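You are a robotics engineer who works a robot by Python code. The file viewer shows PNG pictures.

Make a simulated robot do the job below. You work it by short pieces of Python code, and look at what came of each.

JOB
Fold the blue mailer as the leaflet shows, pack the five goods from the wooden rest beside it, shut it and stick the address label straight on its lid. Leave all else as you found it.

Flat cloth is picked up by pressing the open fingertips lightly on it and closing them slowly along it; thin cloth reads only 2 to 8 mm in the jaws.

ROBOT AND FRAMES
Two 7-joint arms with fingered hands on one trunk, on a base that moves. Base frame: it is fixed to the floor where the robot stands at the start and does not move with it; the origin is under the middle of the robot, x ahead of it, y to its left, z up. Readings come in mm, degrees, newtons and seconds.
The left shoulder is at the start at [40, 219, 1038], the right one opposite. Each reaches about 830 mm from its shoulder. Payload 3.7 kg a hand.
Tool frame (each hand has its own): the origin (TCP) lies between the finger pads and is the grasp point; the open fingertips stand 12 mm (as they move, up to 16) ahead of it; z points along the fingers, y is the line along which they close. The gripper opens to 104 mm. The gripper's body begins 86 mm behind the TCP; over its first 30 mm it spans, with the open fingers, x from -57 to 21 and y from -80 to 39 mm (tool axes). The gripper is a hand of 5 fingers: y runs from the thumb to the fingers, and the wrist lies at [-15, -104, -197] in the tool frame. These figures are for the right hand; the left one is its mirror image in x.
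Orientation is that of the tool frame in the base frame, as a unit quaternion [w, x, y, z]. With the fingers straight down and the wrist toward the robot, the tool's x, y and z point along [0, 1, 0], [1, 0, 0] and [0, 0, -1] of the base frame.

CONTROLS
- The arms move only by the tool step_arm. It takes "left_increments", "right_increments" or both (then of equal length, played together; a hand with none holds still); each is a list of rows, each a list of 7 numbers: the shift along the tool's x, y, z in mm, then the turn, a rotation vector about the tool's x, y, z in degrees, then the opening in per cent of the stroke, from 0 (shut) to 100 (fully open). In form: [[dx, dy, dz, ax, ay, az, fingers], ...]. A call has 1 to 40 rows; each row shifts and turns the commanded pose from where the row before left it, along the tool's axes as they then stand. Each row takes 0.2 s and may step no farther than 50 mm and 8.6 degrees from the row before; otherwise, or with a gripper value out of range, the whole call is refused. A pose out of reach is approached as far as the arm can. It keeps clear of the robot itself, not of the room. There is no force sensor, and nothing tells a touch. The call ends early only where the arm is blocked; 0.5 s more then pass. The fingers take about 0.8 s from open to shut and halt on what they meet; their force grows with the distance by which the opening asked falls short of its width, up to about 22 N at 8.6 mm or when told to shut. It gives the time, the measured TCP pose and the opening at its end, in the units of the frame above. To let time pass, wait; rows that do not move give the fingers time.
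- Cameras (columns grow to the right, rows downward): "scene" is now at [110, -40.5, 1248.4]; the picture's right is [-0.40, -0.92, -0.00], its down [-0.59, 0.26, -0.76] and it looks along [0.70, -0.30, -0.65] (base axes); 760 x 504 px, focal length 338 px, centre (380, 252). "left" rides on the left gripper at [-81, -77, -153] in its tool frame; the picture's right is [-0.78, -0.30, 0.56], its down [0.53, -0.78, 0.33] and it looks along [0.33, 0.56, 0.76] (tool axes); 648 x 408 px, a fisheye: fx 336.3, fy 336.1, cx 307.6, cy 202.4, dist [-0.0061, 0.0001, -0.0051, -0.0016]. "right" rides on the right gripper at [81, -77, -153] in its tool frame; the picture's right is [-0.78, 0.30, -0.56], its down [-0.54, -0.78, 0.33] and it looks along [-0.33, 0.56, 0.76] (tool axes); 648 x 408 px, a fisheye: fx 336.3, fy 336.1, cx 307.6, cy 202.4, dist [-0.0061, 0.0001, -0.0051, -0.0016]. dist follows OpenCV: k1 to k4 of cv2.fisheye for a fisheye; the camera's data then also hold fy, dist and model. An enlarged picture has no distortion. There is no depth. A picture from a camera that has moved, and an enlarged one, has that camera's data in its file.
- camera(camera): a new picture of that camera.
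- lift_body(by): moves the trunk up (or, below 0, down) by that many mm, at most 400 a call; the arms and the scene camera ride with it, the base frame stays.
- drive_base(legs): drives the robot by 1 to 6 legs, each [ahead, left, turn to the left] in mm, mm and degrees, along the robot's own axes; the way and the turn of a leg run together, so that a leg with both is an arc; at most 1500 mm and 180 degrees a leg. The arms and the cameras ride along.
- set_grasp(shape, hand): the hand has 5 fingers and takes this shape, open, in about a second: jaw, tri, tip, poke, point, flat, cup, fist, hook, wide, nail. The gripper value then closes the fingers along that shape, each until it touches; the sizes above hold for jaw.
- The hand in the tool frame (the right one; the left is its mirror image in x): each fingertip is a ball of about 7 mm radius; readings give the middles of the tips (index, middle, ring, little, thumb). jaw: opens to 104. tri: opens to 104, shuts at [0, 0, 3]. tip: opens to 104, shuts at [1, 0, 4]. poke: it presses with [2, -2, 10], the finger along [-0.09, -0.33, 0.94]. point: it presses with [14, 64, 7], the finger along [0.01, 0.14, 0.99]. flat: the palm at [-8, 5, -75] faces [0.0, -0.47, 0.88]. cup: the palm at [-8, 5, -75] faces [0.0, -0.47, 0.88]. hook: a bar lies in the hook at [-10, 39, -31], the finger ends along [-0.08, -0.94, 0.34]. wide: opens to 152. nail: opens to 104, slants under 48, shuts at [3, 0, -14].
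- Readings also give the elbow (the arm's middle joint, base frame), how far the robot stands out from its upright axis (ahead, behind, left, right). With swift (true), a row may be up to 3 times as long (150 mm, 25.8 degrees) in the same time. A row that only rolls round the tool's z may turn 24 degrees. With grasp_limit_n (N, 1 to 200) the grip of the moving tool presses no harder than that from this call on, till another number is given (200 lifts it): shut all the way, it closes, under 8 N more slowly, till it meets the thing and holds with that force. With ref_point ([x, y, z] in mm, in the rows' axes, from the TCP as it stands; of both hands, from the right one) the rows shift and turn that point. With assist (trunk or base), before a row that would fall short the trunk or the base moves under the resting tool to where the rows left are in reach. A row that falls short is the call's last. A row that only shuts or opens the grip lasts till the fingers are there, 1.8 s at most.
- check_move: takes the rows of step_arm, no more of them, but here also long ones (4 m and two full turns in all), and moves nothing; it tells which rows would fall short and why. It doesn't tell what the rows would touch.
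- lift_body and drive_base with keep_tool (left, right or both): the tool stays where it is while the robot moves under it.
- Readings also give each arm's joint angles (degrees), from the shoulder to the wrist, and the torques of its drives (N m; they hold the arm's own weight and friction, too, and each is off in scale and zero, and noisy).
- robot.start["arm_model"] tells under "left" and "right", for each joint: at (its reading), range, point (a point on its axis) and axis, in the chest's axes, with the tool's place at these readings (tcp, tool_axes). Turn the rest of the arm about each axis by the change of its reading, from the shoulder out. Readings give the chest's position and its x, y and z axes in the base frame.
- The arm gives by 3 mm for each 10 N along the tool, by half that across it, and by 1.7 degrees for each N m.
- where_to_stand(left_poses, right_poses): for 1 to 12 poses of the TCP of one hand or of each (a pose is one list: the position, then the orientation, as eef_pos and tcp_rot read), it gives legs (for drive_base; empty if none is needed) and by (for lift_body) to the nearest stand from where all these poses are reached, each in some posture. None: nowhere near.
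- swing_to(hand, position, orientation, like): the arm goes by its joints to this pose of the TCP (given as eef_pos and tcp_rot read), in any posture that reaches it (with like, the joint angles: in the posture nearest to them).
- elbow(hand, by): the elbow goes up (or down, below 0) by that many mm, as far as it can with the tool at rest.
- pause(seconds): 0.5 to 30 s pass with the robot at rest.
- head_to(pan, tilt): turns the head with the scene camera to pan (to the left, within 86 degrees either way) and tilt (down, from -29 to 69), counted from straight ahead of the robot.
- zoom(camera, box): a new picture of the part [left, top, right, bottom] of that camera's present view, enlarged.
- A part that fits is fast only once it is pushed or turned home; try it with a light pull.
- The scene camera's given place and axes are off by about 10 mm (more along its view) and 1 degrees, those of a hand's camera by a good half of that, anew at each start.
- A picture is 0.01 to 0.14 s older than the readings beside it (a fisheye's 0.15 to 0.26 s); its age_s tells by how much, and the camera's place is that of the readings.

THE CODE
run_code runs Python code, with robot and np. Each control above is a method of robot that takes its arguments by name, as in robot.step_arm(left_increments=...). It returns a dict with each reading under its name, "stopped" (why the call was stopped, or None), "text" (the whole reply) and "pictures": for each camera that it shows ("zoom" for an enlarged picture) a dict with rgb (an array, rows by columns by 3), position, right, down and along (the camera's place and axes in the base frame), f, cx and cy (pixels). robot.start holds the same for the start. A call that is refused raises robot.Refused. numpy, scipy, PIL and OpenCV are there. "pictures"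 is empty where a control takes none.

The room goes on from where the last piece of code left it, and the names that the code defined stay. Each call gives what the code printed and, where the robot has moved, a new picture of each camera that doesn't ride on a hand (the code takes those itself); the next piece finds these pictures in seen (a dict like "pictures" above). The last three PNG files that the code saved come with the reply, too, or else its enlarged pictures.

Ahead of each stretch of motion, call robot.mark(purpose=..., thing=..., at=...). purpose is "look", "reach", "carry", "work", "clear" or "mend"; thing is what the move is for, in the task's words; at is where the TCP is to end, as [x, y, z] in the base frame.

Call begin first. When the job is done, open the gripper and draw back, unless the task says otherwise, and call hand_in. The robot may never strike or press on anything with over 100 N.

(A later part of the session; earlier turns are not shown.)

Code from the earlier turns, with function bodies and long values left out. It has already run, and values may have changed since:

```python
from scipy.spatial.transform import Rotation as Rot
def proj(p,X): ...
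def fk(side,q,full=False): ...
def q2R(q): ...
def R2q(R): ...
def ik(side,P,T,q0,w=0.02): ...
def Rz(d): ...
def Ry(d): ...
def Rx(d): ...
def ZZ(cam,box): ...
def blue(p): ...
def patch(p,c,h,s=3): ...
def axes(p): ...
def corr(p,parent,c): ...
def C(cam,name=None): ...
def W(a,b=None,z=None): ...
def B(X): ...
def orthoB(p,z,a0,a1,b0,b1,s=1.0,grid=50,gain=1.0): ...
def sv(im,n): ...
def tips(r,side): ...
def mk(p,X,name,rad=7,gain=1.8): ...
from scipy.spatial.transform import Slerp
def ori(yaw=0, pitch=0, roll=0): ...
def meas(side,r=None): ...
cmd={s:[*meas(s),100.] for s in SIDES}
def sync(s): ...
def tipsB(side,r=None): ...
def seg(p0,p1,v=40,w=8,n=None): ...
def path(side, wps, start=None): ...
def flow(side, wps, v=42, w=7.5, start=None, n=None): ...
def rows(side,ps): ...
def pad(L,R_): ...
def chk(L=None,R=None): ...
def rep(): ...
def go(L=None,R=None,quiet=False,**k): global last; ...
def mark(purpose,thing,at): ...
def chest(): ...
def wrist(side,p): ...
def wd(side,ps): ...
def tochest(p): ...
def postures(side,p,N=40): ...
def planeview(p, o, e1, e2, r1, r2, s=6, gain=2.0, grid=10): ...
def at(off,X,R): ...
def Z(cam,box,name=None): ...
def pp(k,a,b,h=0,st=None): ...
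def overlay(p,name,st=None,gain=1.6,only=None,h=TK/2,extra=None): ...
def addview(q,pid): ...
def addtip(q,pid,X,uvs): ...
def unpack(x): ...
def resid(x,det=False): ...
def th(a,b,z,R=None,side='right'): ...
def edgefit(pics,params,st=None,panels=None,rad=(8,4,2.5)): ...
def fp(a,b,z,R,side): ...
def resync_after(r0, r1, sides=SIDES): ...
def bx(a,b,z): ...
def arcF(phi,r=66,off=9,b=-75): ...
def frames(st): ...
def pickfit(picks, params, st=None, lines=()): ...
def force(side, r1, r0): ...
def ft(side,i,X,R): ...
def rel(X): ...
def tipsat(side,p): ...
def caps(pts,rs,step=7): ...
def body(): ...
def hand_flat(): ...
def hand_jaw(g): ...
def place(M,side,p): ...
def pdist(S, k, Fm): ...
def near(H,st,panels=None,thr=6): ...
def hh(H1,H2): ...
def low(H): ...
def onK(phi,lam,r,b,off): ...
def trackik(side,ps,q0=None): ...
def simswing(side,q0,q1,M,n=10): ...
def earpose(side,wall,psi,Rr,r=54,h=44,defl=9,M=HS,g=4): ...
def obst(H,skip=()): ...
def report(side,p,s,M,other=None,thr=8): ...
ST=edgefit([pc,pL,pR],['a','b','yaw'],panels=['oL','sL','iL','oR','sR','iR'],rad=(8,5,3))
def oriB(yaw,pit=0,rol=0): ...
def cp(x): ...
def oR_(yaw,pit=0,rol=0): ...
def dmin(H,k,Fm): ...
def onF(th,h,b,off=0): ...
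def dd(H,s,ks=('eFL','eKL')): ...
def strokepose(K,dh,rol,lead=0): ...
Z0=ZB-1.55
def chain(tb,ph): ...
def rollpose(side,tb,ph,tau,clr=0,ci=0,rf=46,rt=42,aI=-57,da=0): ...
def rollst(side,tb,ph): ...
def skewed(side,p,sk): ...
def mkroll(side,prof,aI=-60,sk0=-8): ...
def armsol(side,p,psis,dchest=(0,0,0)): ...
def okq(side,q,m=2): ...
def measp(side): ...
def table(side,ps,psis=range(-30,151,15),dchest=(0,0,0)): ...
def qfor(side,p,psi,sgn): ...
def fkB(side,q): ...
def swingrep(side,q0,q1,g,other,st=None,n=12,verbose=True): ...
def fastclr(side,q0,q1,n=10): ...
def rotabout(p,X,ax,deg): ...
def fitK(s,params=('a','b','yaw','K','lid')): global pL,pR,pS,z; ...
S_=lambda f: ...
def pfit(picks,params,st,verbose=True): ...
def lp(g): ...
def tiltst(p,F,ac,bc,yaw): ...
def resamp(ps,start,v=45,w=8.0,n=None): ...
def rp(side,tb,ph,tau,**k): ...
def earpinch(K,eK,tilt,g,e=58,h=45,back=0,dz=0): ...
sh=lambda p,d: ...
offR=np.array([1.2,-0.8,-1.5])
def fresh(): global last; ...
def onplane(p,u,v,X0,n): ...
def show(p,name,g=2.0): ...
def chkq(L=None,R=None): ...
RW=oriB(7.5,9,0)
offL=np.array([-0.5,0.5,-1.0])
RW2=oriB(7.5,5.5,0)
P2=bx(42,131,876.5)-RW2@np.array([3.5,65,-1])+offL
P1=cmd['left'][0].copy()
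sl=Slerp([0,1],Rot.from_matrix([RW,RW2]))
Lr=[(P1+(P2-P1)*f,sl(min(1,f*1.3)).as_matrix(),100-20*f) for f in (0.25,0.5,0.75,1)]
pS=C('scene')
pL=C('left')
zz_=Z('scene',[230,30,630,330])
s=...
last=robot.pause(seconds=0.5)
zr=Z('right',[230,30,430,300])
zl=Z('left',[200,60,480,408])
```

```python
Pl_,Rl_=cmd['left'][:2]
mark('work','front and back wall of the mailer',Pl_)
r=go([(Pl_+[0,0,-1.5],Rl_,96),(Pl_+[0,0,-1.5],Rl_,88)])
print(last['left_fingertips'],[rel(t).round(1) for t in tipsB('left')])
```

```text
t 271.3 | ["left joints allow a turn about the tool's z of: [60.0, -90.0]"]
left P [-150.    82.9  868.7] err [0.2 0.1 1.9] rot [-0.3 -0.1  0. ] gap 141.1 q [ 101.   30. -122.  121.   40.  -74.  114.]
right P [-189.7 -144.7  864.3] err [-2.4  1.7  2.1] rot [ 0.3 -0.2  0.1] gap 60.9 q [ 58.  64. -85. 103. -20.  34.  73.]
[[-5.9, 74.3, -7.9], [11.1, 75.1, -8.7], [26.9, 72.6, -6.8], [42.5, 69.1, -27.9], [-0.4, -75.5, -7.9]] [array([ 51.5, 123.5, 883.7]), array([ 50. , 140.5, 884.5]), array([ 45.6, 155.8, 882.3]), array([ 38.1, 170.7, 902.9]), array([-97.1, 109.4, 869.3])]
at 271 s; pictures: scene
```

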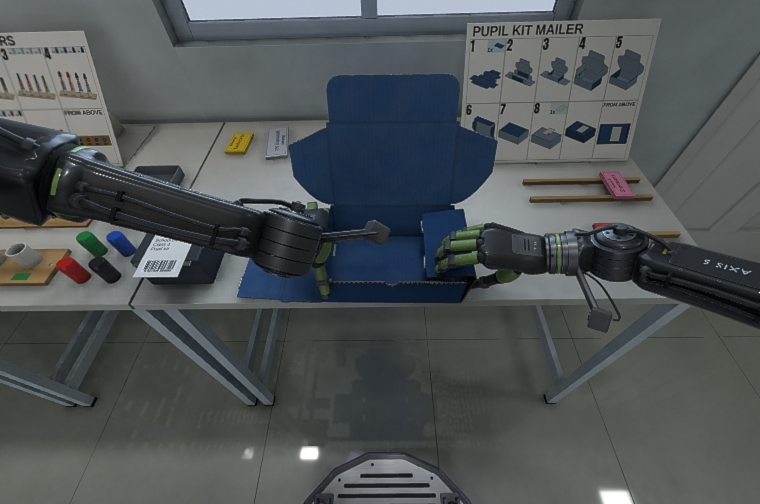

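```python
pS=C('scene'); pL=C('left'); pR=C('right'); zz_=Z('scene',[230,30,630,330])
s=dict(s)
for rad in ((6,4,2.5),):
    s=edgefit([pS,pL,zz_],['a','b','yaw','K','lid','F','eFL','eKL'],st=s,panels=['base','K','lid','tuck','dR','oL','sL','iL','F','eFL','eKL'],rad=rad)
zl=Z('left',[220,90,360,230]); show(zl,'o1.png',2.4); zl2=Z('left',[240,220,420,400]); show(zl2,'o2.png',2.4); zr=Z('right',[230,70,370,210]); show(zr,'o3.png',2.4)
```

```text
{'a': -124.0, 'b': -36.0, 'yaw': -1.8, 'K': 78.4, 'lid': -6.7, 'F': 79.7, 'eFL': 77.4, 'eKL': 77.0} [106, 16, 127] res 0.92
at 271 s; pictures: o1.png, o2.png, o3.png
```

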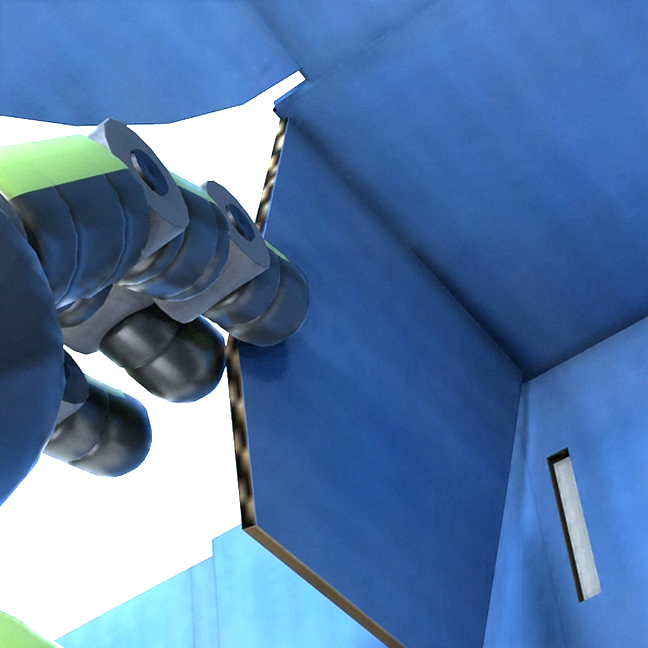

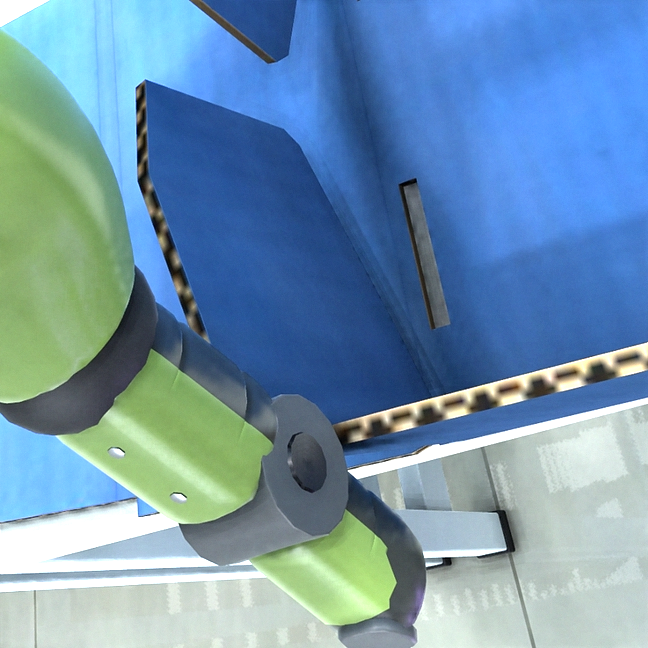

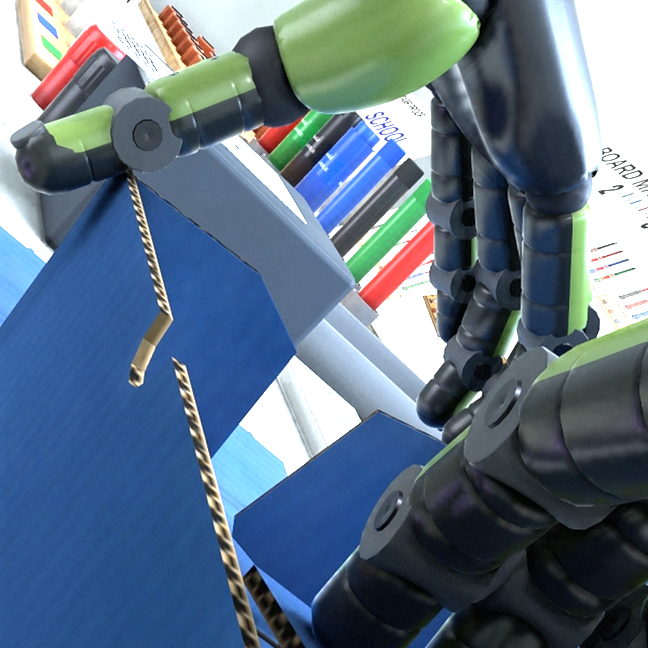

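```python
ST.update(a=-125,b=-36.3,yaw=-1.7,K=78.5,F=80.5,lid=-6.7,eFL=76,eKL=77)
fa=Rz(ST['yaw'])@np.array([1.,0,0]); fb=Rz(ST['yaw'])@np.array([0,1.,0]); fz=np.array([0,0,1.])
Xc=onF(80.5,78,109)
pc=(cmd['left'][0].copy(),cmd['left'][1],92.5)
p1=sh(rotabout(pc,Xc,fb,-3.6),[0,0,-3])
p2=sh(rotabout(p1,Xc,fz,1.1),fa*4+[0,0,0.3]); p3=sh(rotabout(p1,Xc,fz,2.2),fa*8+[0,0,0.5]); p4=sh(rotabout(p1,Xc,fz,2.2),fa*12+[0,0,0.7])
mark('work','front wall of the mailer',p4[0])
r=go([p1,p2,p3,p4])
print(last['left_fingertips'],[rel(t).round(1) for t in tipsB('left')])
def look3():
    global pS,pL,pR,zz_
    pS=C('scene'); pL=C('left'); pR=C('right'); zz_=Z('scene',[230,30,630,330])
look3(); s=dict(ST); s.update(F=88)
s=edgefit([pS,pL,zz_],['a','b','yaw','K','lid','F'],st=s,panels=['base','K','lid','tuck','dR','oL','sL','iL','F'],rad=(6,4,2.5))
zl=Z('left',[220,90,400,270]); overlay(zl,'o1.png',s,gain=2.4,only=['eKL']); zr=Z('right',[200,70,400,300]); overlay(zr,'o3.png',s,gain=2.4,only=['F']); overlay(zz_,'o2.png',s)
```

```text
t 272.8 | ["left joints allow a turn about the tool's z of: [70.0, -80.0]"]
left P [-136.2   84.3  869.2] err [ 1.8 -0.5  0.7] rot [-0. -0.  0.] gap 141.6 q [ 100.   29. -121.  120.   37.  -77.  117.]
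right P [-189.7 -144.6  864.3] err [-2.4  1.8  2.1] rot [ 0.3 -0.2  0.1] gap 60.9 q [ 58.  64. -85. 103. -20.  34.  73.]
[[-5.9, 77.7, -9.7], [10.6, 76.5, -7.9], [28.1, 78.0, -11.9], [44.2, 72.3, -32.3], [0.0, -80.0, -11.0]] [array([ 60.1, 129. , 891.1]), array([ 56.1, 145. , 889. ]), array([ 53.6, 162.3, 893. ]), array([ 41.8, 176.7, 912. ]), array([-94. , 104.8, 867.4])]
{'a': -118.0, 'b': -39.6, 'yaw': -4.0, 'K': 77.0, 'lid': -4.6, 'F': 89.8} [92, 18, 102] res 0.76
at 273 s; pictures: scene, o1.png, o3.png, o2.png
```

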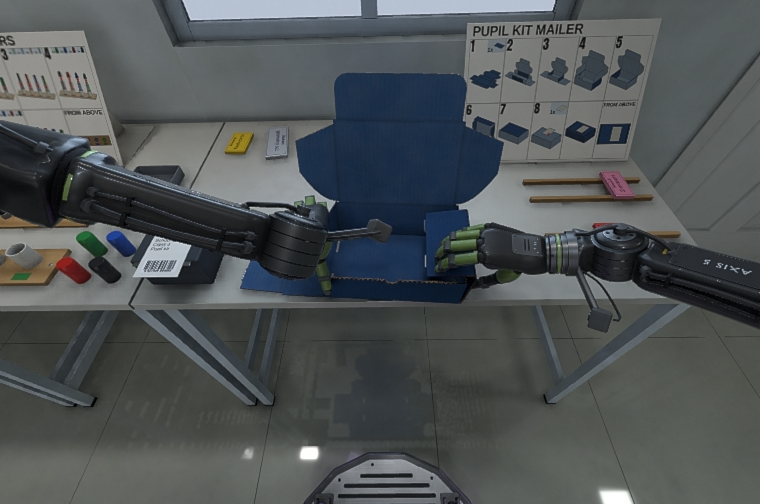

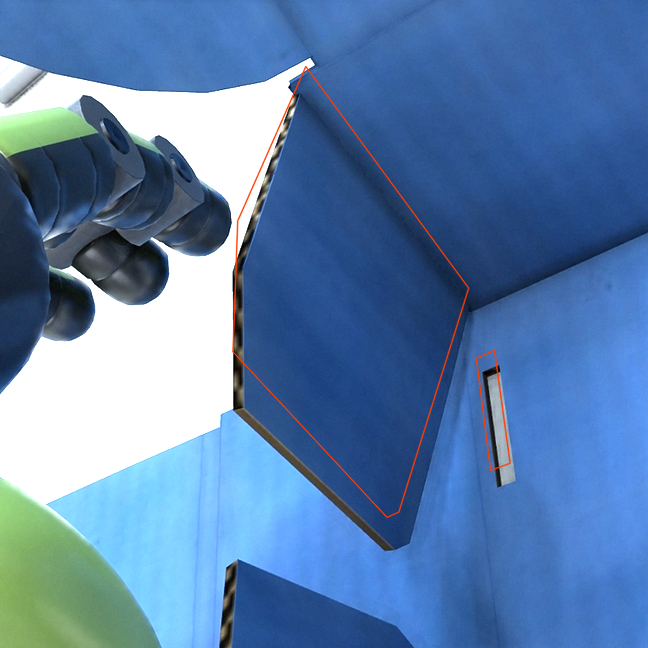

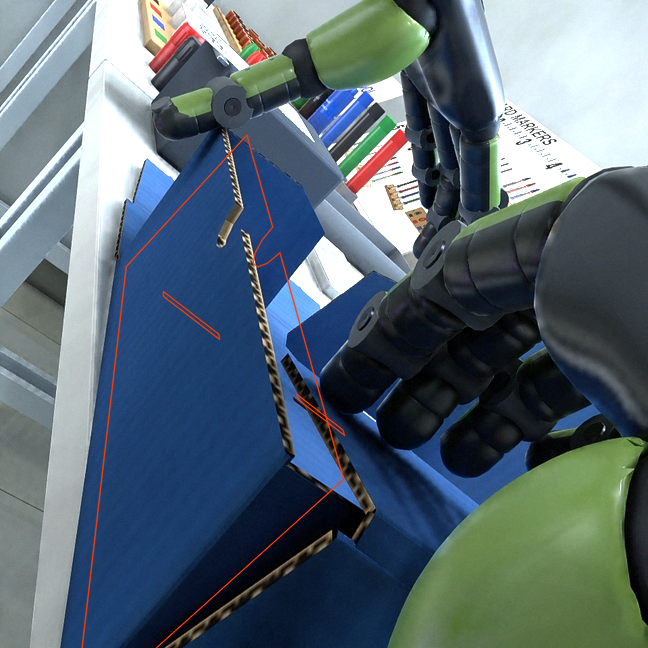

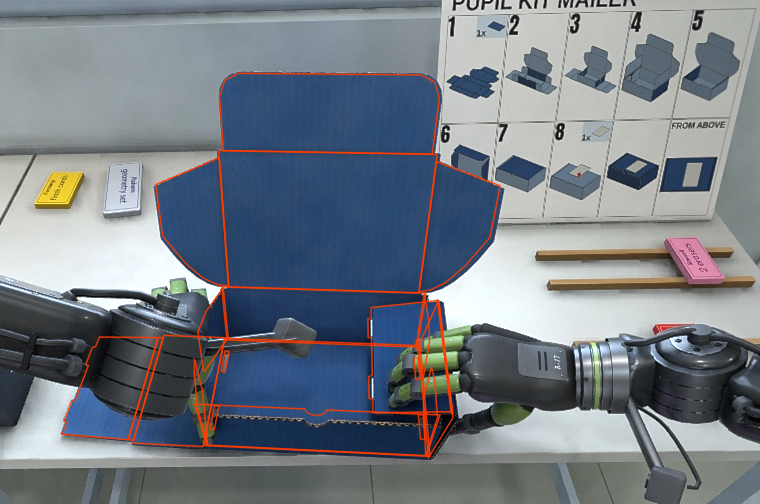

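```python
picks=[(zl,'eKL',154.3,121,296,95),(zl,'eKL',151.7,170,238,272),(zl,'eKL',139.6,194.9,238,409),(zl,'eKL',84,193.5,397,549),(zl,'base',77.7,118.4,470,312),(zl,'base',58,116.8,491,371),(zl,'base',25,116.8,507,484),(zl,'eFL',-139.6,194.9,232,563)]
s.update(F=80)
sL=pfit(picks,['a','b','K','eKL','F','eFL'],s)
overlay(pL,'o1.png',sL,gain=2)
ST.update({k:sL[k] for k in ('a','b','yaw','K','eKL','F','eFL')})
fa=Rz(ST['yaw'])@np.array([1.,0,0]); fb=Rz(ST['yaw'])@np.array([0,1.,0])
print([rel(t).round(1) for t in tipsB('left')]); print([rel(t).round(1) for t in tipsB('right')])
for e in (25,30,35,40,45,50): print(e,rel(pp('eKL',154.3-2.6*e/50,119.9+e,0,ST)).round(1))
```

```text
{'a': -121.8, 'b': -39.1, 'K': 81.8, 'eKL': 76.3, 'F': 77.5, 'eFL': 79.1} [-0.  1. -0. -0. -0. -0.  0. -0.  1. -0. -0. -0. -0.  0. -0. -0.]
[array([ 51.5, 133.9, 891.1]), array([ 46.8, 149.7, 889. ]), array([ 43.6, 167. , 893. ]), array([ 31.3, 180.8, 912. ]), array([-101.5,  103.5,  867.4])]
[array([-64.1, -77.5, 883.3]), array([-48.3, -78.3, 885. ]), array([-32.8, -81.7, 889.9]), array([-20.3, -89.9, 902.7]), array([ -61.5, -140. ,  838.6])]
25 [ 65.7 125.8 878.8]
30 [ 60.9 127.  879.2]
35 [ 56.  128.2 879.7]
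40 [ 51.2 129.4 880.1]
45 [ 46.3 130.6 880.5]
50 [ 41.5 131.8 881. ]
at 273 s; pictures: o1.png
```

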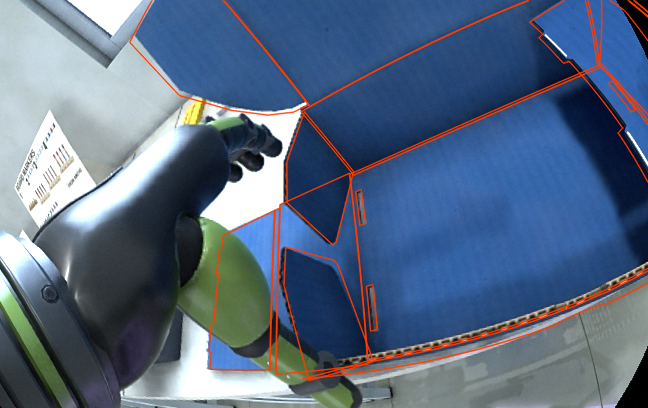

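```python
for t in tipsB('left')[:3]: print(np.ravel(proj(zl,W(*t))).round(0), 7*zl['f']/np.linalg.norm(W(*t)-np.array(zl['position'])))
Xc=onF(ST['F'],78,105)
pc=(cmd['left'][0].copy(),cmd['left'][1],cmd['left'][2])
p1=sh(rotabout(pc,Xc,fz,-1.5),[0,0,0]); p2=rotabout(p1,Xc,fb,1.6); p3=sh(rotabout(p1,Xc,fb,2.4),[0,0,-1.5])
mark('work','back wall of the mailer',p3[0])
r=go([p1,p2,p3])
print(last['left_fingertips'],[rel(t).round(1) for t in tipsB('left')])
zl=Z('left',[220,90,400,270]); overlay(zl,'o1.png',ST,gain=2.4,only=['eKL'])
```

```text
[197. 209.] 34.92845178741996
[143. 266.] 34.03777878488526
[ 67. 302.] 33.223471958520584
t 273.9 | ["left joints allow a turn about the tool's z of: [60.0, -90.0]"]
left P [-138.3   83.2  868. ] err [-0.2  0.2  4. ] rot [-0.2 -0.   0.1] gap 140.8 q [ 100.   29. -122.  119.   39.  -74.  114.]
right P [-189.8 -144.9  864.5] err [-2.5  1.5  2.3] rot [ 0.3 -0.2  0.1] gap 62.1 q [ 58.  64. -85. 103. -20.  34.  72.]
[[-6.3, 77.9, -10.1], [10.6, 76.5, -7.9], [28.1, 78.0, -11.9], [44.2, 72.3, -32.3], [0.4, -79.1, -10.3]] [array([ 50.8, 130.4, 887.2]), array([ 46.2, 146.7, 884.8]), array([ 43.6, 164.1, 888.8]), array([ 32.4, 178.3, 908.4]), array([-103.2,  104.8,  869. ])]
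at 274 s; pictures: scene, o1.png
```

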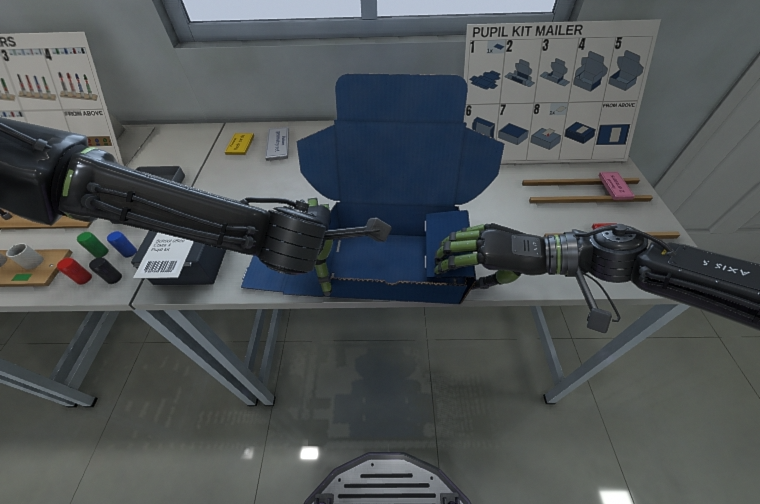

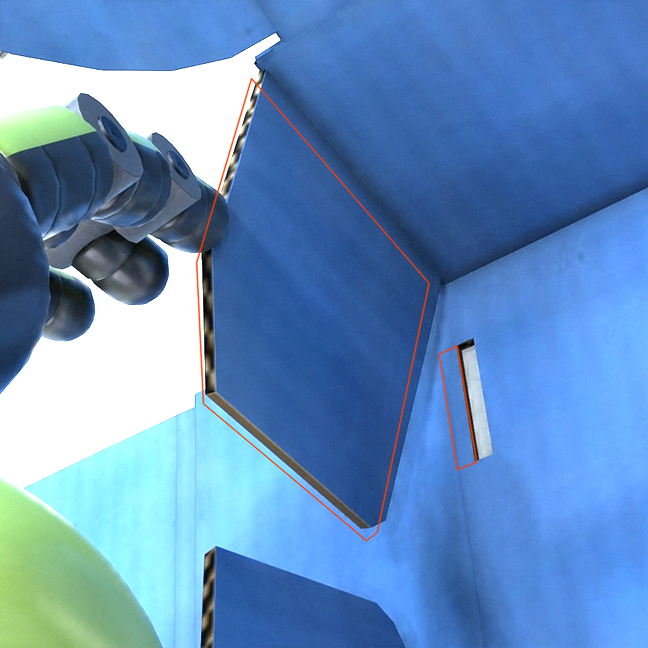

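```python
pc=(cmd['left'][0].copy(),cmd['left'][1],cmd['left'][2])
Lr=[sh(pc,-fa*d+[0,0,-dz]-fb*1.0*d/12) for d,dz in ((4,1.4),(8,3.1),(12,5.0))]
r=go(Lr)
print(last['left_fingertips'],[rel(t).round(1) for t in tipsB('left')])
look3(); s=dict(ST); s.update(K=87)
s=edgefit([pS,zz_],['a','b','yaw','K','lid'],st=s,panels=['base','K','lid','tuck','dR','oL','sL','iL'],rad=(8,4,2.5))
zl=Z('left',[220,90,460,400]); overlay(zl,'o1.png',s,gain=2.4,only=['eKL','F','eFL']); overlay(zz_,'o2.png',s)
```

```text
t 275.0 | ["left joints allow a turn about the tool's z of: [60.0, -80.0]"]
left P [-150.1   81.6  861.4] err [ 0.  -1.2  2.4] rot [-0.1 -0.1  0.1] gap 142.3 q [  99.   29. -122.  121.   38.  -76.  116.]
right P [-189.8 -144.8  864.3] err [-2.5  1.6  2.1] rot [ 0.3 -0.2  0.2] gap 61.0 q [ 58.  64. -85. 103. -20.  34.  72.]
[[-5.9, 77.6, -9.1], [10.6, 76.5, -7.9], [28.1, 78.0, -11.9], [44.2, 72.3, -32.3], [0.2, -77.9, -10.1]] [array([ 38.8, 128.4, 879.7]), array([ 34.5, 144.3, 878.3]), array([ 31.9, 161.7, 882.4]), array([ 20.6, 175.8, 901.9]), array([-113.6,  102.5,  862.2])]
{'a': -119.2, 'b': -39.8, 'yaw': -4.9, 'K': 89.0, 'lid': -9.5} [83, 94] res 0.5
at 275 s; pictures: scene, o1.png, o2.png
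```

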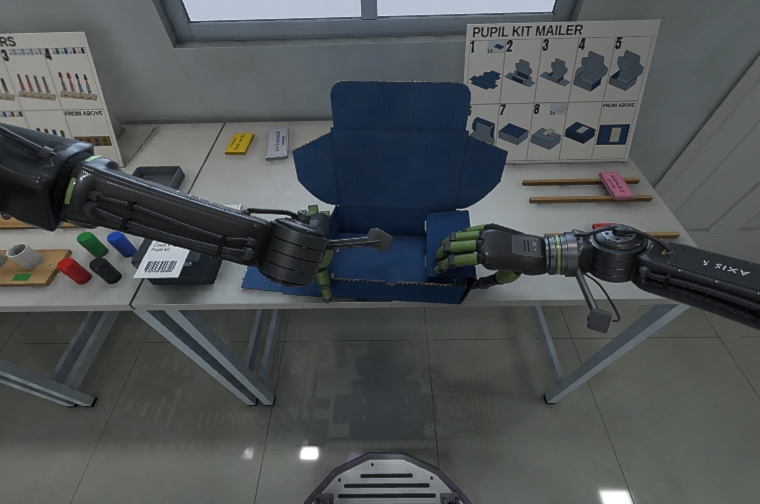

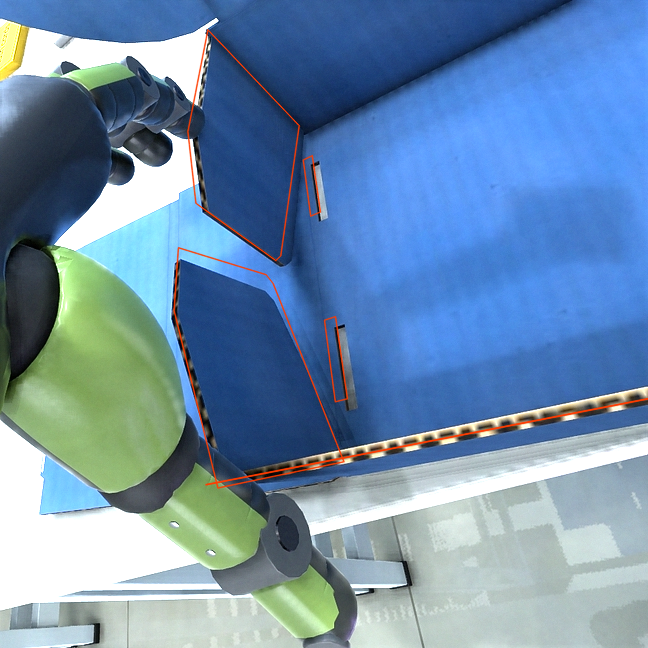

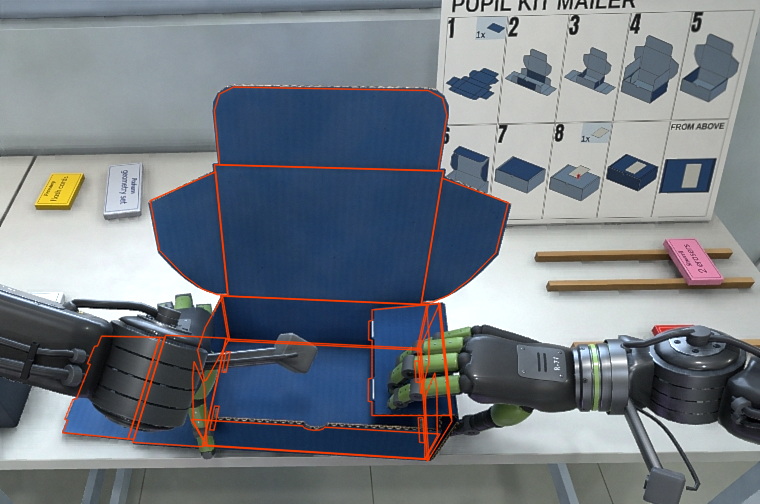

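```python
Rl_=cmd['left'][1].copy()
tipT=lambda: np.array(last['left_fingertips'][0])
Xi=cmd['left'][0]+Rl_@tipT()+[0,0,-1.2]   # commanded place of the index tip (with press)
mark('work','front wall of the mailer',cmd['left'][0]+fa*8)
g=92.5
for it in range(2):
    g-=4
    ex=np.array([0,-1.5,1.0])
    r=go([(Xi-Rl_@(tipT()+ex),Rl_,g)],quiet=True)
    print(g,last['left_finger_gap'],last['left_fingertips'][0],last['left_fingertips'][4],rel(tipsB('left')[0]).round(1),rel(tipsB('left')[4]).round(1),(meas('left')[0]-cmd['left'][0]).round(1),last['t'])
```

```text
88.5 136.5 [-5.1, 70.9, -7.9] [-0.8, -61.7, -1.0] [ 32.9 127.2 878.5] [-96.  104.7 855.5] [-0.8 -1.9  3.1] 275.7
84.5 127.3 [-5.6, 70.2, -5.1] [-0.5, -65.0, -3.1] [ 38.9 127.4 877.2] [-93.2 105.1 858.2] [-0.9 -1.6  2.4] 276.4
at 276 s; pictures: scene
```

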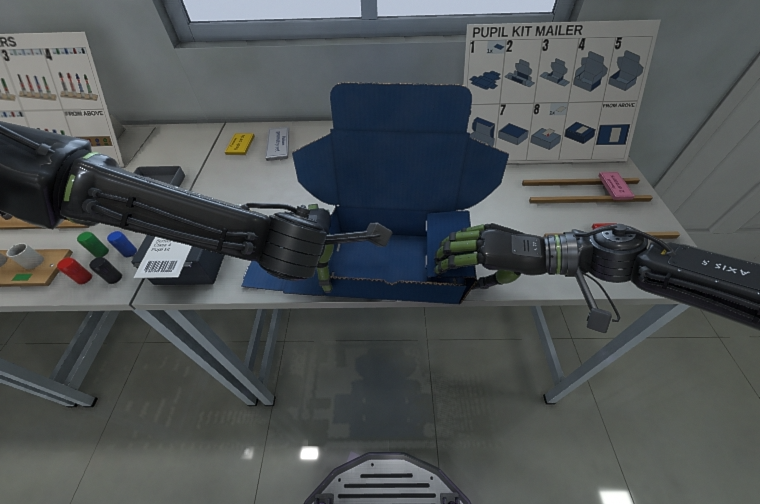

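```python
look3(); s=dict(s); s.update(K=90,F=85)
s=edgefit([pS,zz_],['a','b','yaw','K','lid'],st=s,panels=['base','K','lid','tuck','dR','oL','sL','iL'],rad=(8,4,2.5))
zl=Z('left',[220,90,460,400]); overlay(zl,'o1.png',s,gain=2.4,only=['eKL','F','eFL']); overlay(zz_,'o2.png',s); zr=Z('right',[170,70,400,340]); overlay(zr,'o3.png',s,gain=2.2,only=['F','oR'])
```

```text
{'a': -119.0, 'b': -39.9, 'yaw': -5.3, 'K': 91.0, 'lid': -9.6} [82, 90] res 0.5
at 277 s; pictures: o1.png, o2.png, o3.png
```

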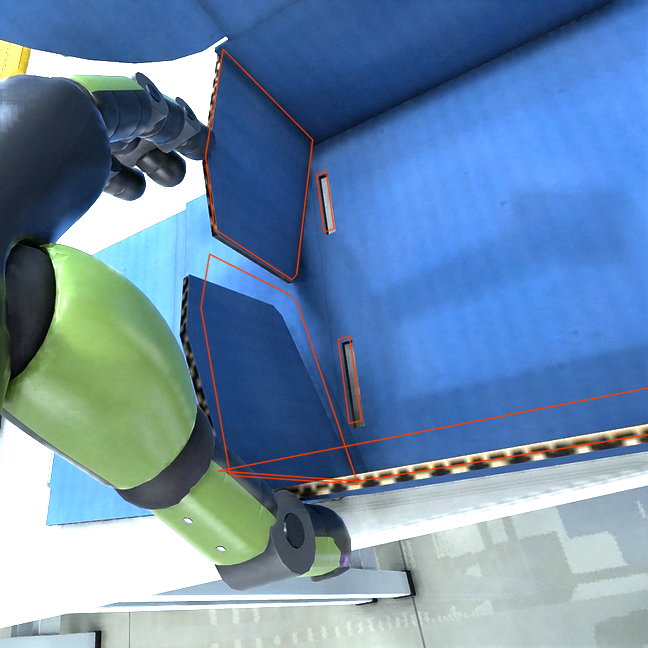

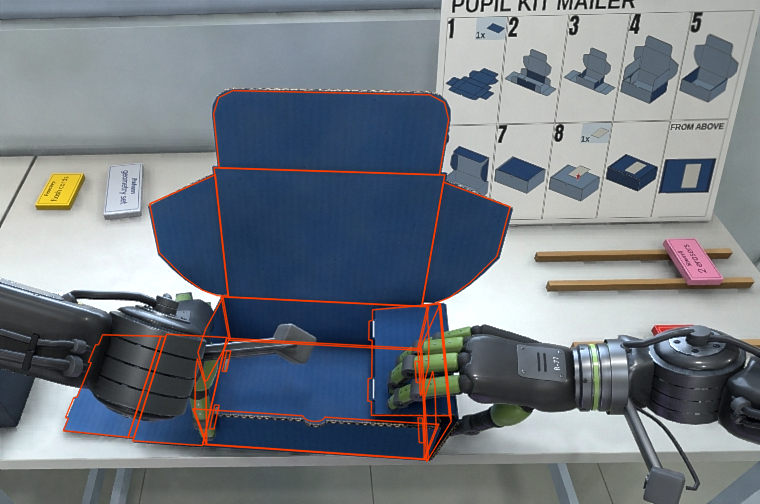

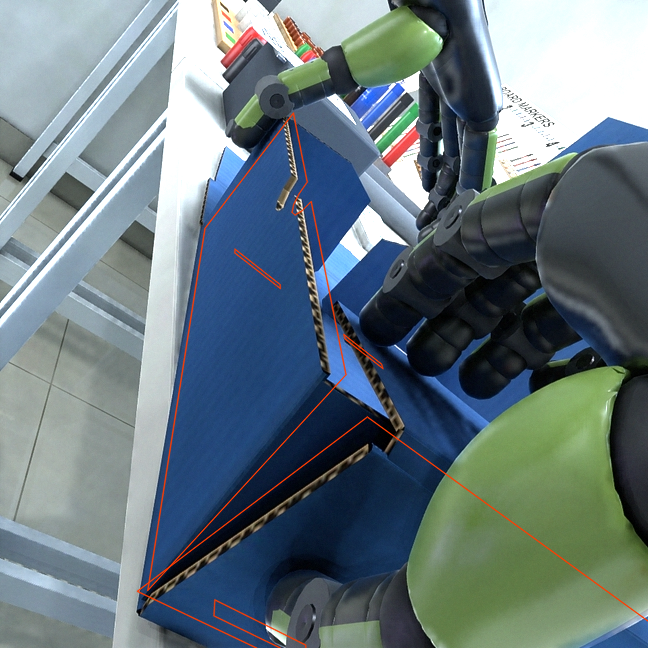

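```python
ST.update(a=-119.5,b=-39.9,yaw=-5.3,K=91,lid=-9.6)
fa=Rz(ST['yaw'])@np.array([1.,0,0]); fb=Rz(ST['yaw'])@np.array([0,1.,0])
Xi=Xi+fa*1.5
for it in range(2):
    g-=4
    ex=np.array([0,-2.5,1.0])
    r=go([(Xi-Rl_@(tipT()+ex),Rl_,g)],quiet=True)
    print(g,last['left_finger_gap'],last['left_fingertips'][0],last['left_fingertips'][4],rel(tipsB('left')[0]).round(1),rel(tipsB('left')[4]).round(1),(meas('left')[0]-cmd['left'][0]).round(1),last['t'])
look3(); s=dict(s); s.update(K=90,F=85)
s=edgefit([pS,zz_],['a','b','yaw','K','lid'],st=s,panels=['base','K','lid','tuck','dR','oL','sL','iL'],rad=(8,4,2.5))
zl=Z('left',[220,90,460,400]); overlay(zl,'o1.png',s,gain=2.4,only=['eKL','F','eFL']); overlay(zz_,'o2.png',s); zr=Z('right',[170,70,400,340]); overlay(zr,'o3.png',s,gain=2.2,only=['F','oR'])
```

```text
80.5 121.1 [-4.5, 67.2, -1.7] [-0.7, -63.4, -2.6] [ 34.9 131.1 877.8] [-92.3 105.6 862.3] [ 0.3 -0.7  3.8] 277.2
76.5 116.0 [-6.6, 61.7, 0.2] [0.9, -54.1, 1.3] [ 32.9 127.8 878.3] [-80.6 109.1 862.8] [ 0.2 -0.4  3.2] 278.0
{'a': -116.0, 'b': -38.5, 'yaw': -6.2, 'K': 90.1, 'lid': -8.3} [81, 93] res 0.57
at 278 s; pictures: scene, o1.png, o2.png, o3.png
```

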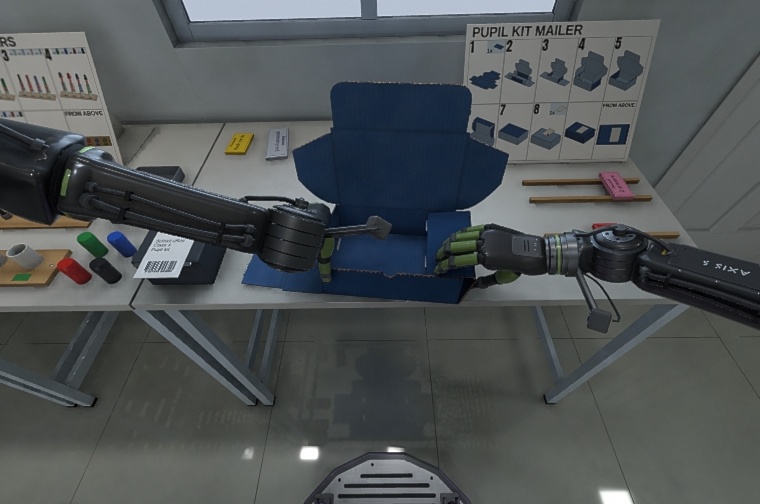

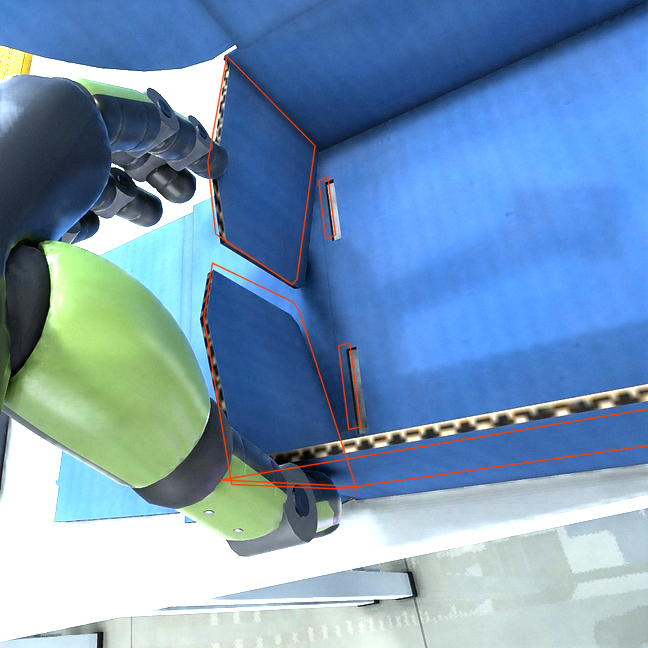

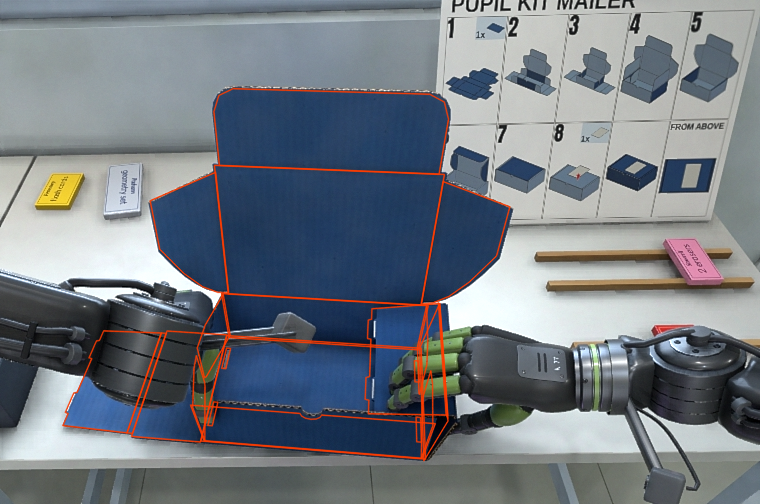

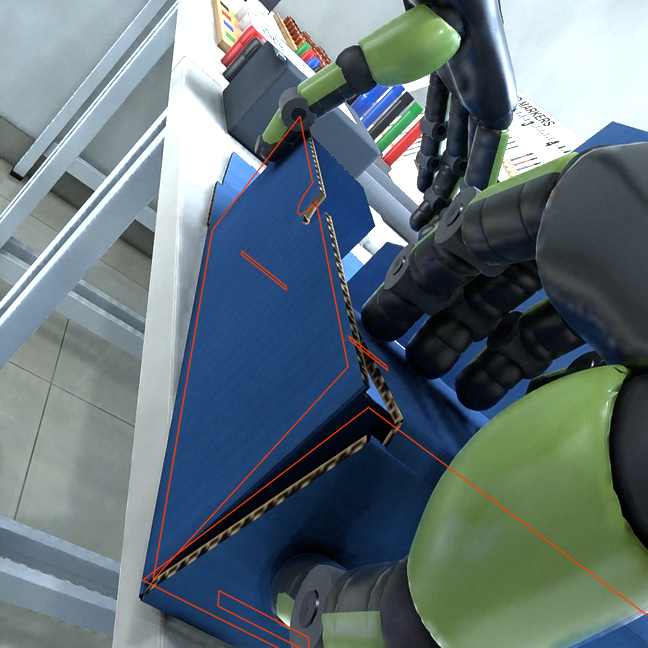

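```python
ST.update(a=-117,b=-39.3,yaw=-6.2,K=90,F=89.5,lid=-8.5)
fa=Rz(ST['yaw'])@np.array([1.,0,0]); fb=Rz(ST['yaw'])@np.array([0,1.,0])
print([(rel(t)-[0,0,Z0]).round(1) for t in tipsB('right')]); print(last['right_fingertips'])
picks=[(zr,'base',-80,-124,141,598),(zr,'oR',-80.5,-202,365,440),(zr,'F',-157.3,-120.4,363,387),(zr,'iR',-76.4,-208.5,400,424),(zz_,'iR',73.6,-284.7,376,308),(zz_,'base',-80,-123,428,459),(zz_,'oR',80.5,-202,441,303)]
s=dict(ST); s=pfit(picks,['a','b','oR','sR','iR'],s)
for tb,ph,ta in ((82,107,82),(84,115,84),(86,125,86),(88,135,88),(90,146,90),(90,157,90),(90,168,90),(90,180,90)):
    p=rp('right',tb,ph,ta,rf=50,rt=42,aI=-72); print(tb,ph,rel(p[0]).round(1),round(p[2]),p[1][:,1].round(2))
print(rel(cmd['right'][0]),cmd['right'][2],cmd['right'][1][:,1].round(2))
```

```text
[array([-66.8, -79.1,  81. ]), array([-50. , -81.4,  81.9]), array([-34.1, -88.2,  85.6]), array([-21.2, -94. ,  97.8]), array([ -61. , -139.6,   39.1])]
[[6.0, 38.9, 3.9], [-10.9, 37.4, 4.2], [-27.6, 34.0, -0.6], [-42.2, 36.4, -12.0], [0.6, -34.7, 2.7]]
{'a': -115.9, 'b': -41.5, 'oR': 83.3, 'sR': -24.4, 'iR': 130.4} [ 0.  0.  1. -5.  1. -0.  1. -1.  2. -0. -1.  1.  1.  0.]
82 107 [ -57.3 -110.2  864.5] 59 [0.1 0.8 0.7]
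84 115 [ -56.9 -107.9  860.3] 55 [0.1 0.8 0.6]
86 125 [ -56.5 -106.6  855.3] 49 [0.1 0.9 0.4]
88 135 [ -56.1 -106.3  850.5] 42 [0.1 0.9 0.3]
90 146 [ -55.7 -107.3  845.8] 35 [0.1 1.  0.2]
90 157 [ -55.7 -110.7  842.5] 27 [0.1 1.  0. ]
90 168 [ -55.7 -114.5  839.8] 19 [ 0.1  1.  -0.1]
90 180 [ -55.7 -119.1  837.9] 10 [ 0.1  1.  -0.3]
[ -58.3 -114.1  862.2] 58.897485431555204 [0.1 0.8 0.6]
at 278 s; pictures: none, as the robot has not moved
```

```python
ST.update(a=-116.5,b=-41)
Rr=[sh(rp('right',tb,ph,ta,rf=51,rt=42,aI=ai),offR) for tb,ph,ta,ai in ((84,115,85,-74),(86,125,88,-72),(88,135,91,-71))]
print([rel(p[0]).round(0) for p in Rr],[round(p[2]) for p in Rr])
mark('work','right inner panel of the mailer',Rr[-1][0])
r=go(None,resamp(Rr,cmd['right'],w=8.3))
print(last['right_joint torques'],[(rel(t)-[0,0,Z0]).round(1) for t in tipsB('right')])
zr=Z('right',[170,130,370,330]); show(zr,'o1.png',2.4); zl=Z('left',[220,90,460,400]); show(zl,'o2.png',2.2); zl2=Z('left',[480,30,648,280]); show(zl2,'o3.png',2.4)
```

```text
[array([ -57., -108.,  859.]), array([ -55., -107.,  853.]), array([ -53., -106.,  849.])] [55, 49, 43]
t 279.2 | ["right joints allow a turn about the tool's z of: [30.0, -350.0]"]
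left P [-136.3   83.9  869.4] err [0.4 1.  1.8] rot [-0.2  0.1 -0. ] gap 116.8 q [ 100.   29. -121.  119.   39.  -74.  114.]
right P [-182.5 -139.9  851.9] err [-1.6  1.2  3.4] rot [ 0.2 -0.3  0.2] gap 46.6 q [  81.   55. -105.  100.  -42.   36.  105.]
[10.73, 1.28, 3.0, 0.32, -0.02, -0.24, -0.04] [array([-60.7, -73.5,  54.8]), array([-43.8, -73.4,  55.1]), array([-28.1, -75.8,  58.3]), array([-11.9, -80.2,  69.5]), array([ -55.1, -131.1,   37.9])]
at 279 s; pictures: scene, o1.png, o2.png, o3.png
```

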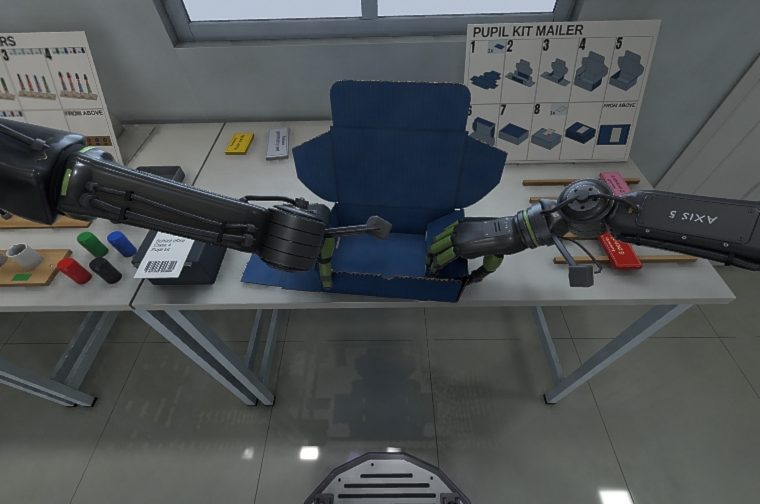

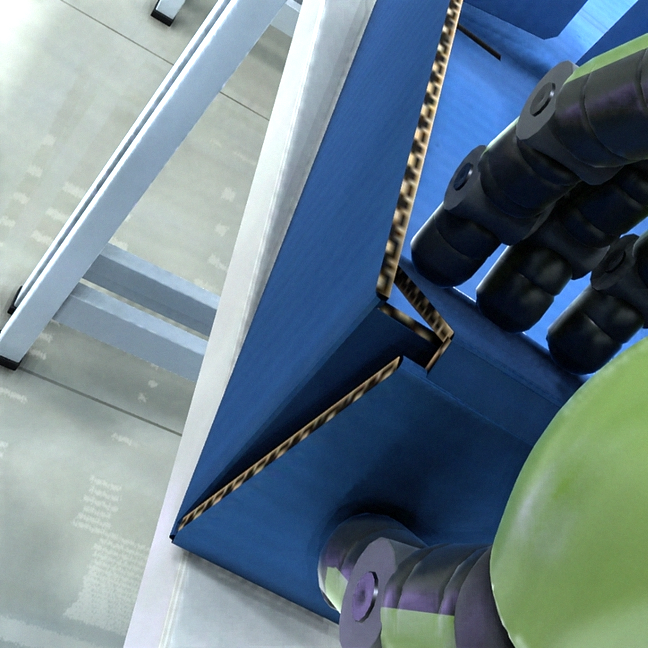

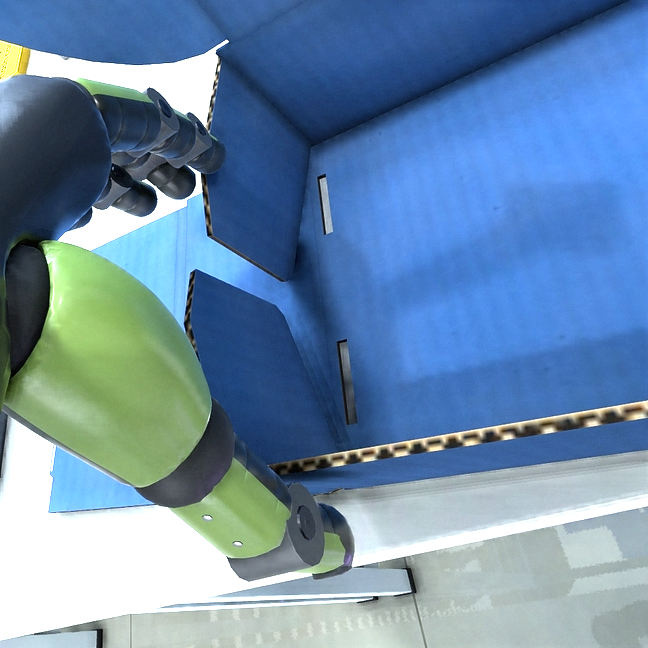

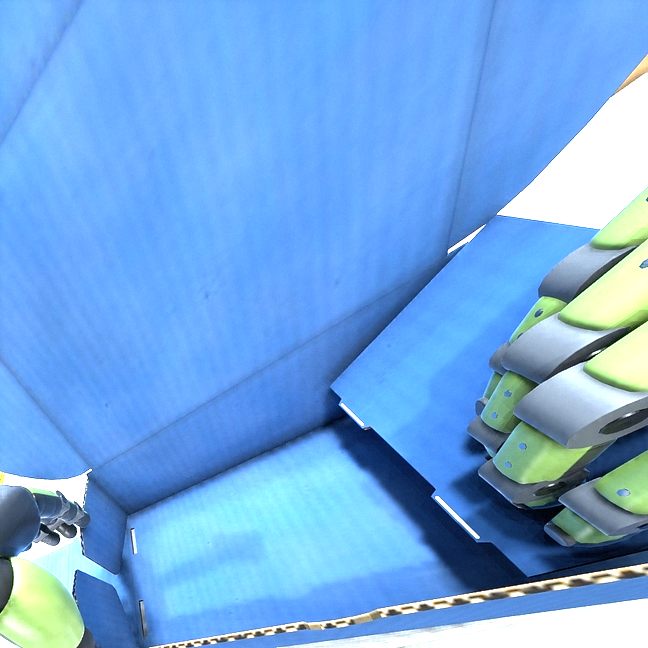

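```python
print(last['left_fingertips'],[rel(t).round(1) for t in tipsB('left')])
look3(); s=dict(ST); s.update(K=88,F=86,oR=85,sR=45,iR=85)
s=edgefit([pS,zz_],['a','b','yaw','K','lid'],st=s,panels=['base','K','lid','tuck','dR','oL','sL','iL'],rad=(8,4,2.5))
picks=[(zl,'eKL',154.3,121,217,58),(zl,'eKL',139.6,194.9,209,235),(zl,'eKL',84,193.5,289,279),(zl,'base',77.7,118.4,310,147),(zl,'base',58,116.8,322,176),(zl,'base',25,116.8,328,234),(zl,'base',-25,116.8,343,340),(zl,'base',-58,116.8,352,422),(zl,'eFL',-139.6,194.9,194,272),(zl,'eFL',-151.7,170,187,326)]
sL=pfit(picks,['a','b','K','eKL','F','eFL'],s)
old=dict(ST); ST.update({k:sL[k] for k in ('a','b','yaw','K','eKL','F','eFL')})
print([rel(t).round(1) for t in tipsB('left')]); print([(rel(t)-[0,0,Z0]).round(1) for t in tipsB('right')])
for e in (35,40,45,50): print(e,rel(pp('eKL',154.3-2.6*e/50,119.9+e,0,ST)).round(1))
overlay(zr,'o1.png',dict(ST,oR=85,sR=45,iR=85),gain=2.2,only=['F','oR','iR'])
```

```text
[[-6.6, 64.6, -1.6], [11.6, 65.0, 0.6], [26.9, 65.3, -2.9], [43.1, 62.8, -22.7], [-0.6, -65.2, -1.8]] [array([ 30.5, 131.1, 878.4]), array([ 26.7, 148.9, 876.2]), array([ 22.9, 163.7, 879.6]), array([ 14.4, 178.4, 899. ]), array([-96.1, 105.7, 863.7])]
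{'a': -112.5, 'b': -36.0, 'yaw': -6.3, 'K': 89.4, 'lid': -7.7} [83, 91] res 0.47
{'a': -114.4, 'b': -37.5, 'K': 91.2, 'eKL': 76.2, 'F': 82.3, 'eFL': 76.9} [ 1.  0.  0. -0. -0.  0.  2. -0. -1.  0. -0.  0. -1. -0. -0.  0. -0. -1. -0.  0.]
[array([ 28.5, 127.4, 878.4]), array([ 24.7, 145.2, 876.2]), array([ 20.8, 160. , 879.6]), array([ 12.3, 174.6, 899. ]), array([-98.1, 101.7, 863.7])]
[array([-62.3, -77.3,  54.8]), array([-45.4, -77.3,  55.1]), array([-29.7, -79.6,  58.3]), array([-13.4, -84. ,  69.5]), array([ -56.5, -135. ,   37.9])]
35 [ 43.7 128.3 874.8]
40 [ 38.8 129.5 874.5]
45 [ 34.  130.7 874.1]
50 [ 29.1 131.9 873.7]
at 279 s; pictures: o1.png
```

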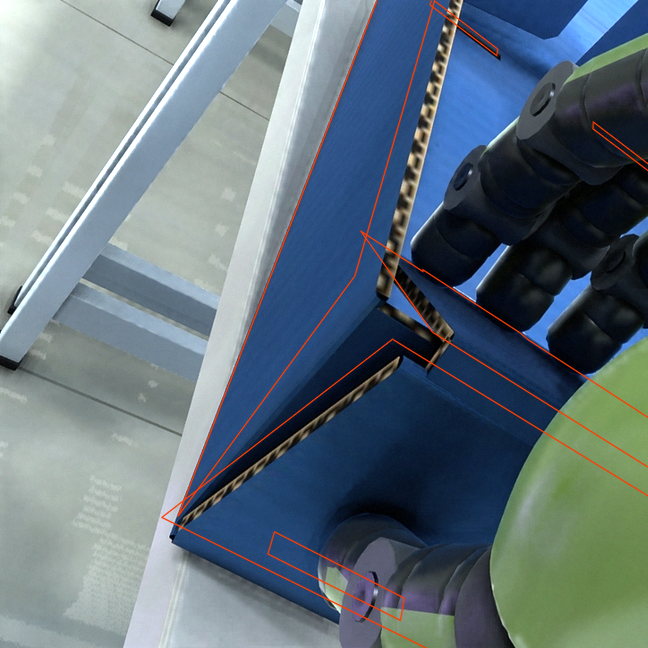

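```python
ST.update(a=-113.5,b=-37.5,yaw=-6.3,K=90,F=87)
fa=Rz(ST['yaw'])@np.array([1.,0,0]); fb=Rz(ST['yaw'])@np.array([0,1.,0])
Xi=Xi+fb*1.0+fa*1.0
g=72.5
pl=(Xi-Rl_@(tipT()+np.array([0,-3.5,1.5])),Rl_,g)
Rr=[sh(rp('right',tb,ph,ta,rf=51,rt=42,aI=ai),offR) for tb,ph,ta,ai in ((87,140,91,-72.5),(88,149,92,-72),(89,158,92,-72))]
print([rel(p[0]).round(0) for p in Rr],[round(p[2]) for p in Rr],rel(cmd['right'][0]).round(0))
mark('work','right inner panel of the mailer',Rr[-1][0])
r=go([pl]*4,[tuple(cmd['right'])]+Rr)
print(last['left_fingertips'],[rel(t).round(1) for t in tipsB('left')])
print(last['right_joint torques'],[(rel(t)-[0,0,Z0]).round(1) for t in tipsB('right')])
zr=Z('right',[170,130,370,330]); show(zr,'o1.png',2.4); zl=Z('left',[220,90,460,400]); show(zl,'o2.png',2.2); zl2=Z('left',[500,60,648,260]); show(zl2,'o3.png',2.4)
```

```text
[array([ -55., -108.,  847.]), array([ -54., -110.,  843.]), array([ -54., -112.,  840.])] [40, 33, 27] [ -56. -110.  849.]
t 281.2 | ["left joints allow a turn about the tool's z of: [60.0, -90.0]", "right joints allow a turn about the tool's z of: [20.0, -320.0]"]
left P [-133.6   85.6  871. ] err [-1.2 -0.7  2.4] rot [-0.3  0.  -0. ] gap 112.8 q [ 100.   29. -121.  118.   40.  -74.  112.]
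right P [-180.7 -137.3  849.8] err [-1.1  5.7  9.5] rot [ 1.2 -0.8  0.3] gap 43.5 q [  96.   47. -118.  102.  -56.   36.  128.]
[[-6.2, 60.7, 1.2], [11.4, 62.0, 2.2], [27.3, 61.6, -1.2], [43.3, 60.5, -22.2], [0.8, -63.1, -0.7]] [array([ 26.6, 128.9, 876.9]), array([ 23.7, 146.3, 875.9]), array([ 19. , 161.6, 879.2]), array([ 11.7, 176.3, 899.8]), array([-94.6, 105.7, 864.4])]
[7.19, 0.5, -1.43, -2.12, -1.4, 0.68, -0.21] [array([-62.3, -76.8,  45.4]), array([-44.3, -74.3,  45.9]), array([-29.2, -77.6,  48.4]), array([-13. , -79.9,  59.9]), array([ -56.5, -133.9,   44. ])]
at 281 s; pictures: scene, o1.png, o2.png, o3.png
```

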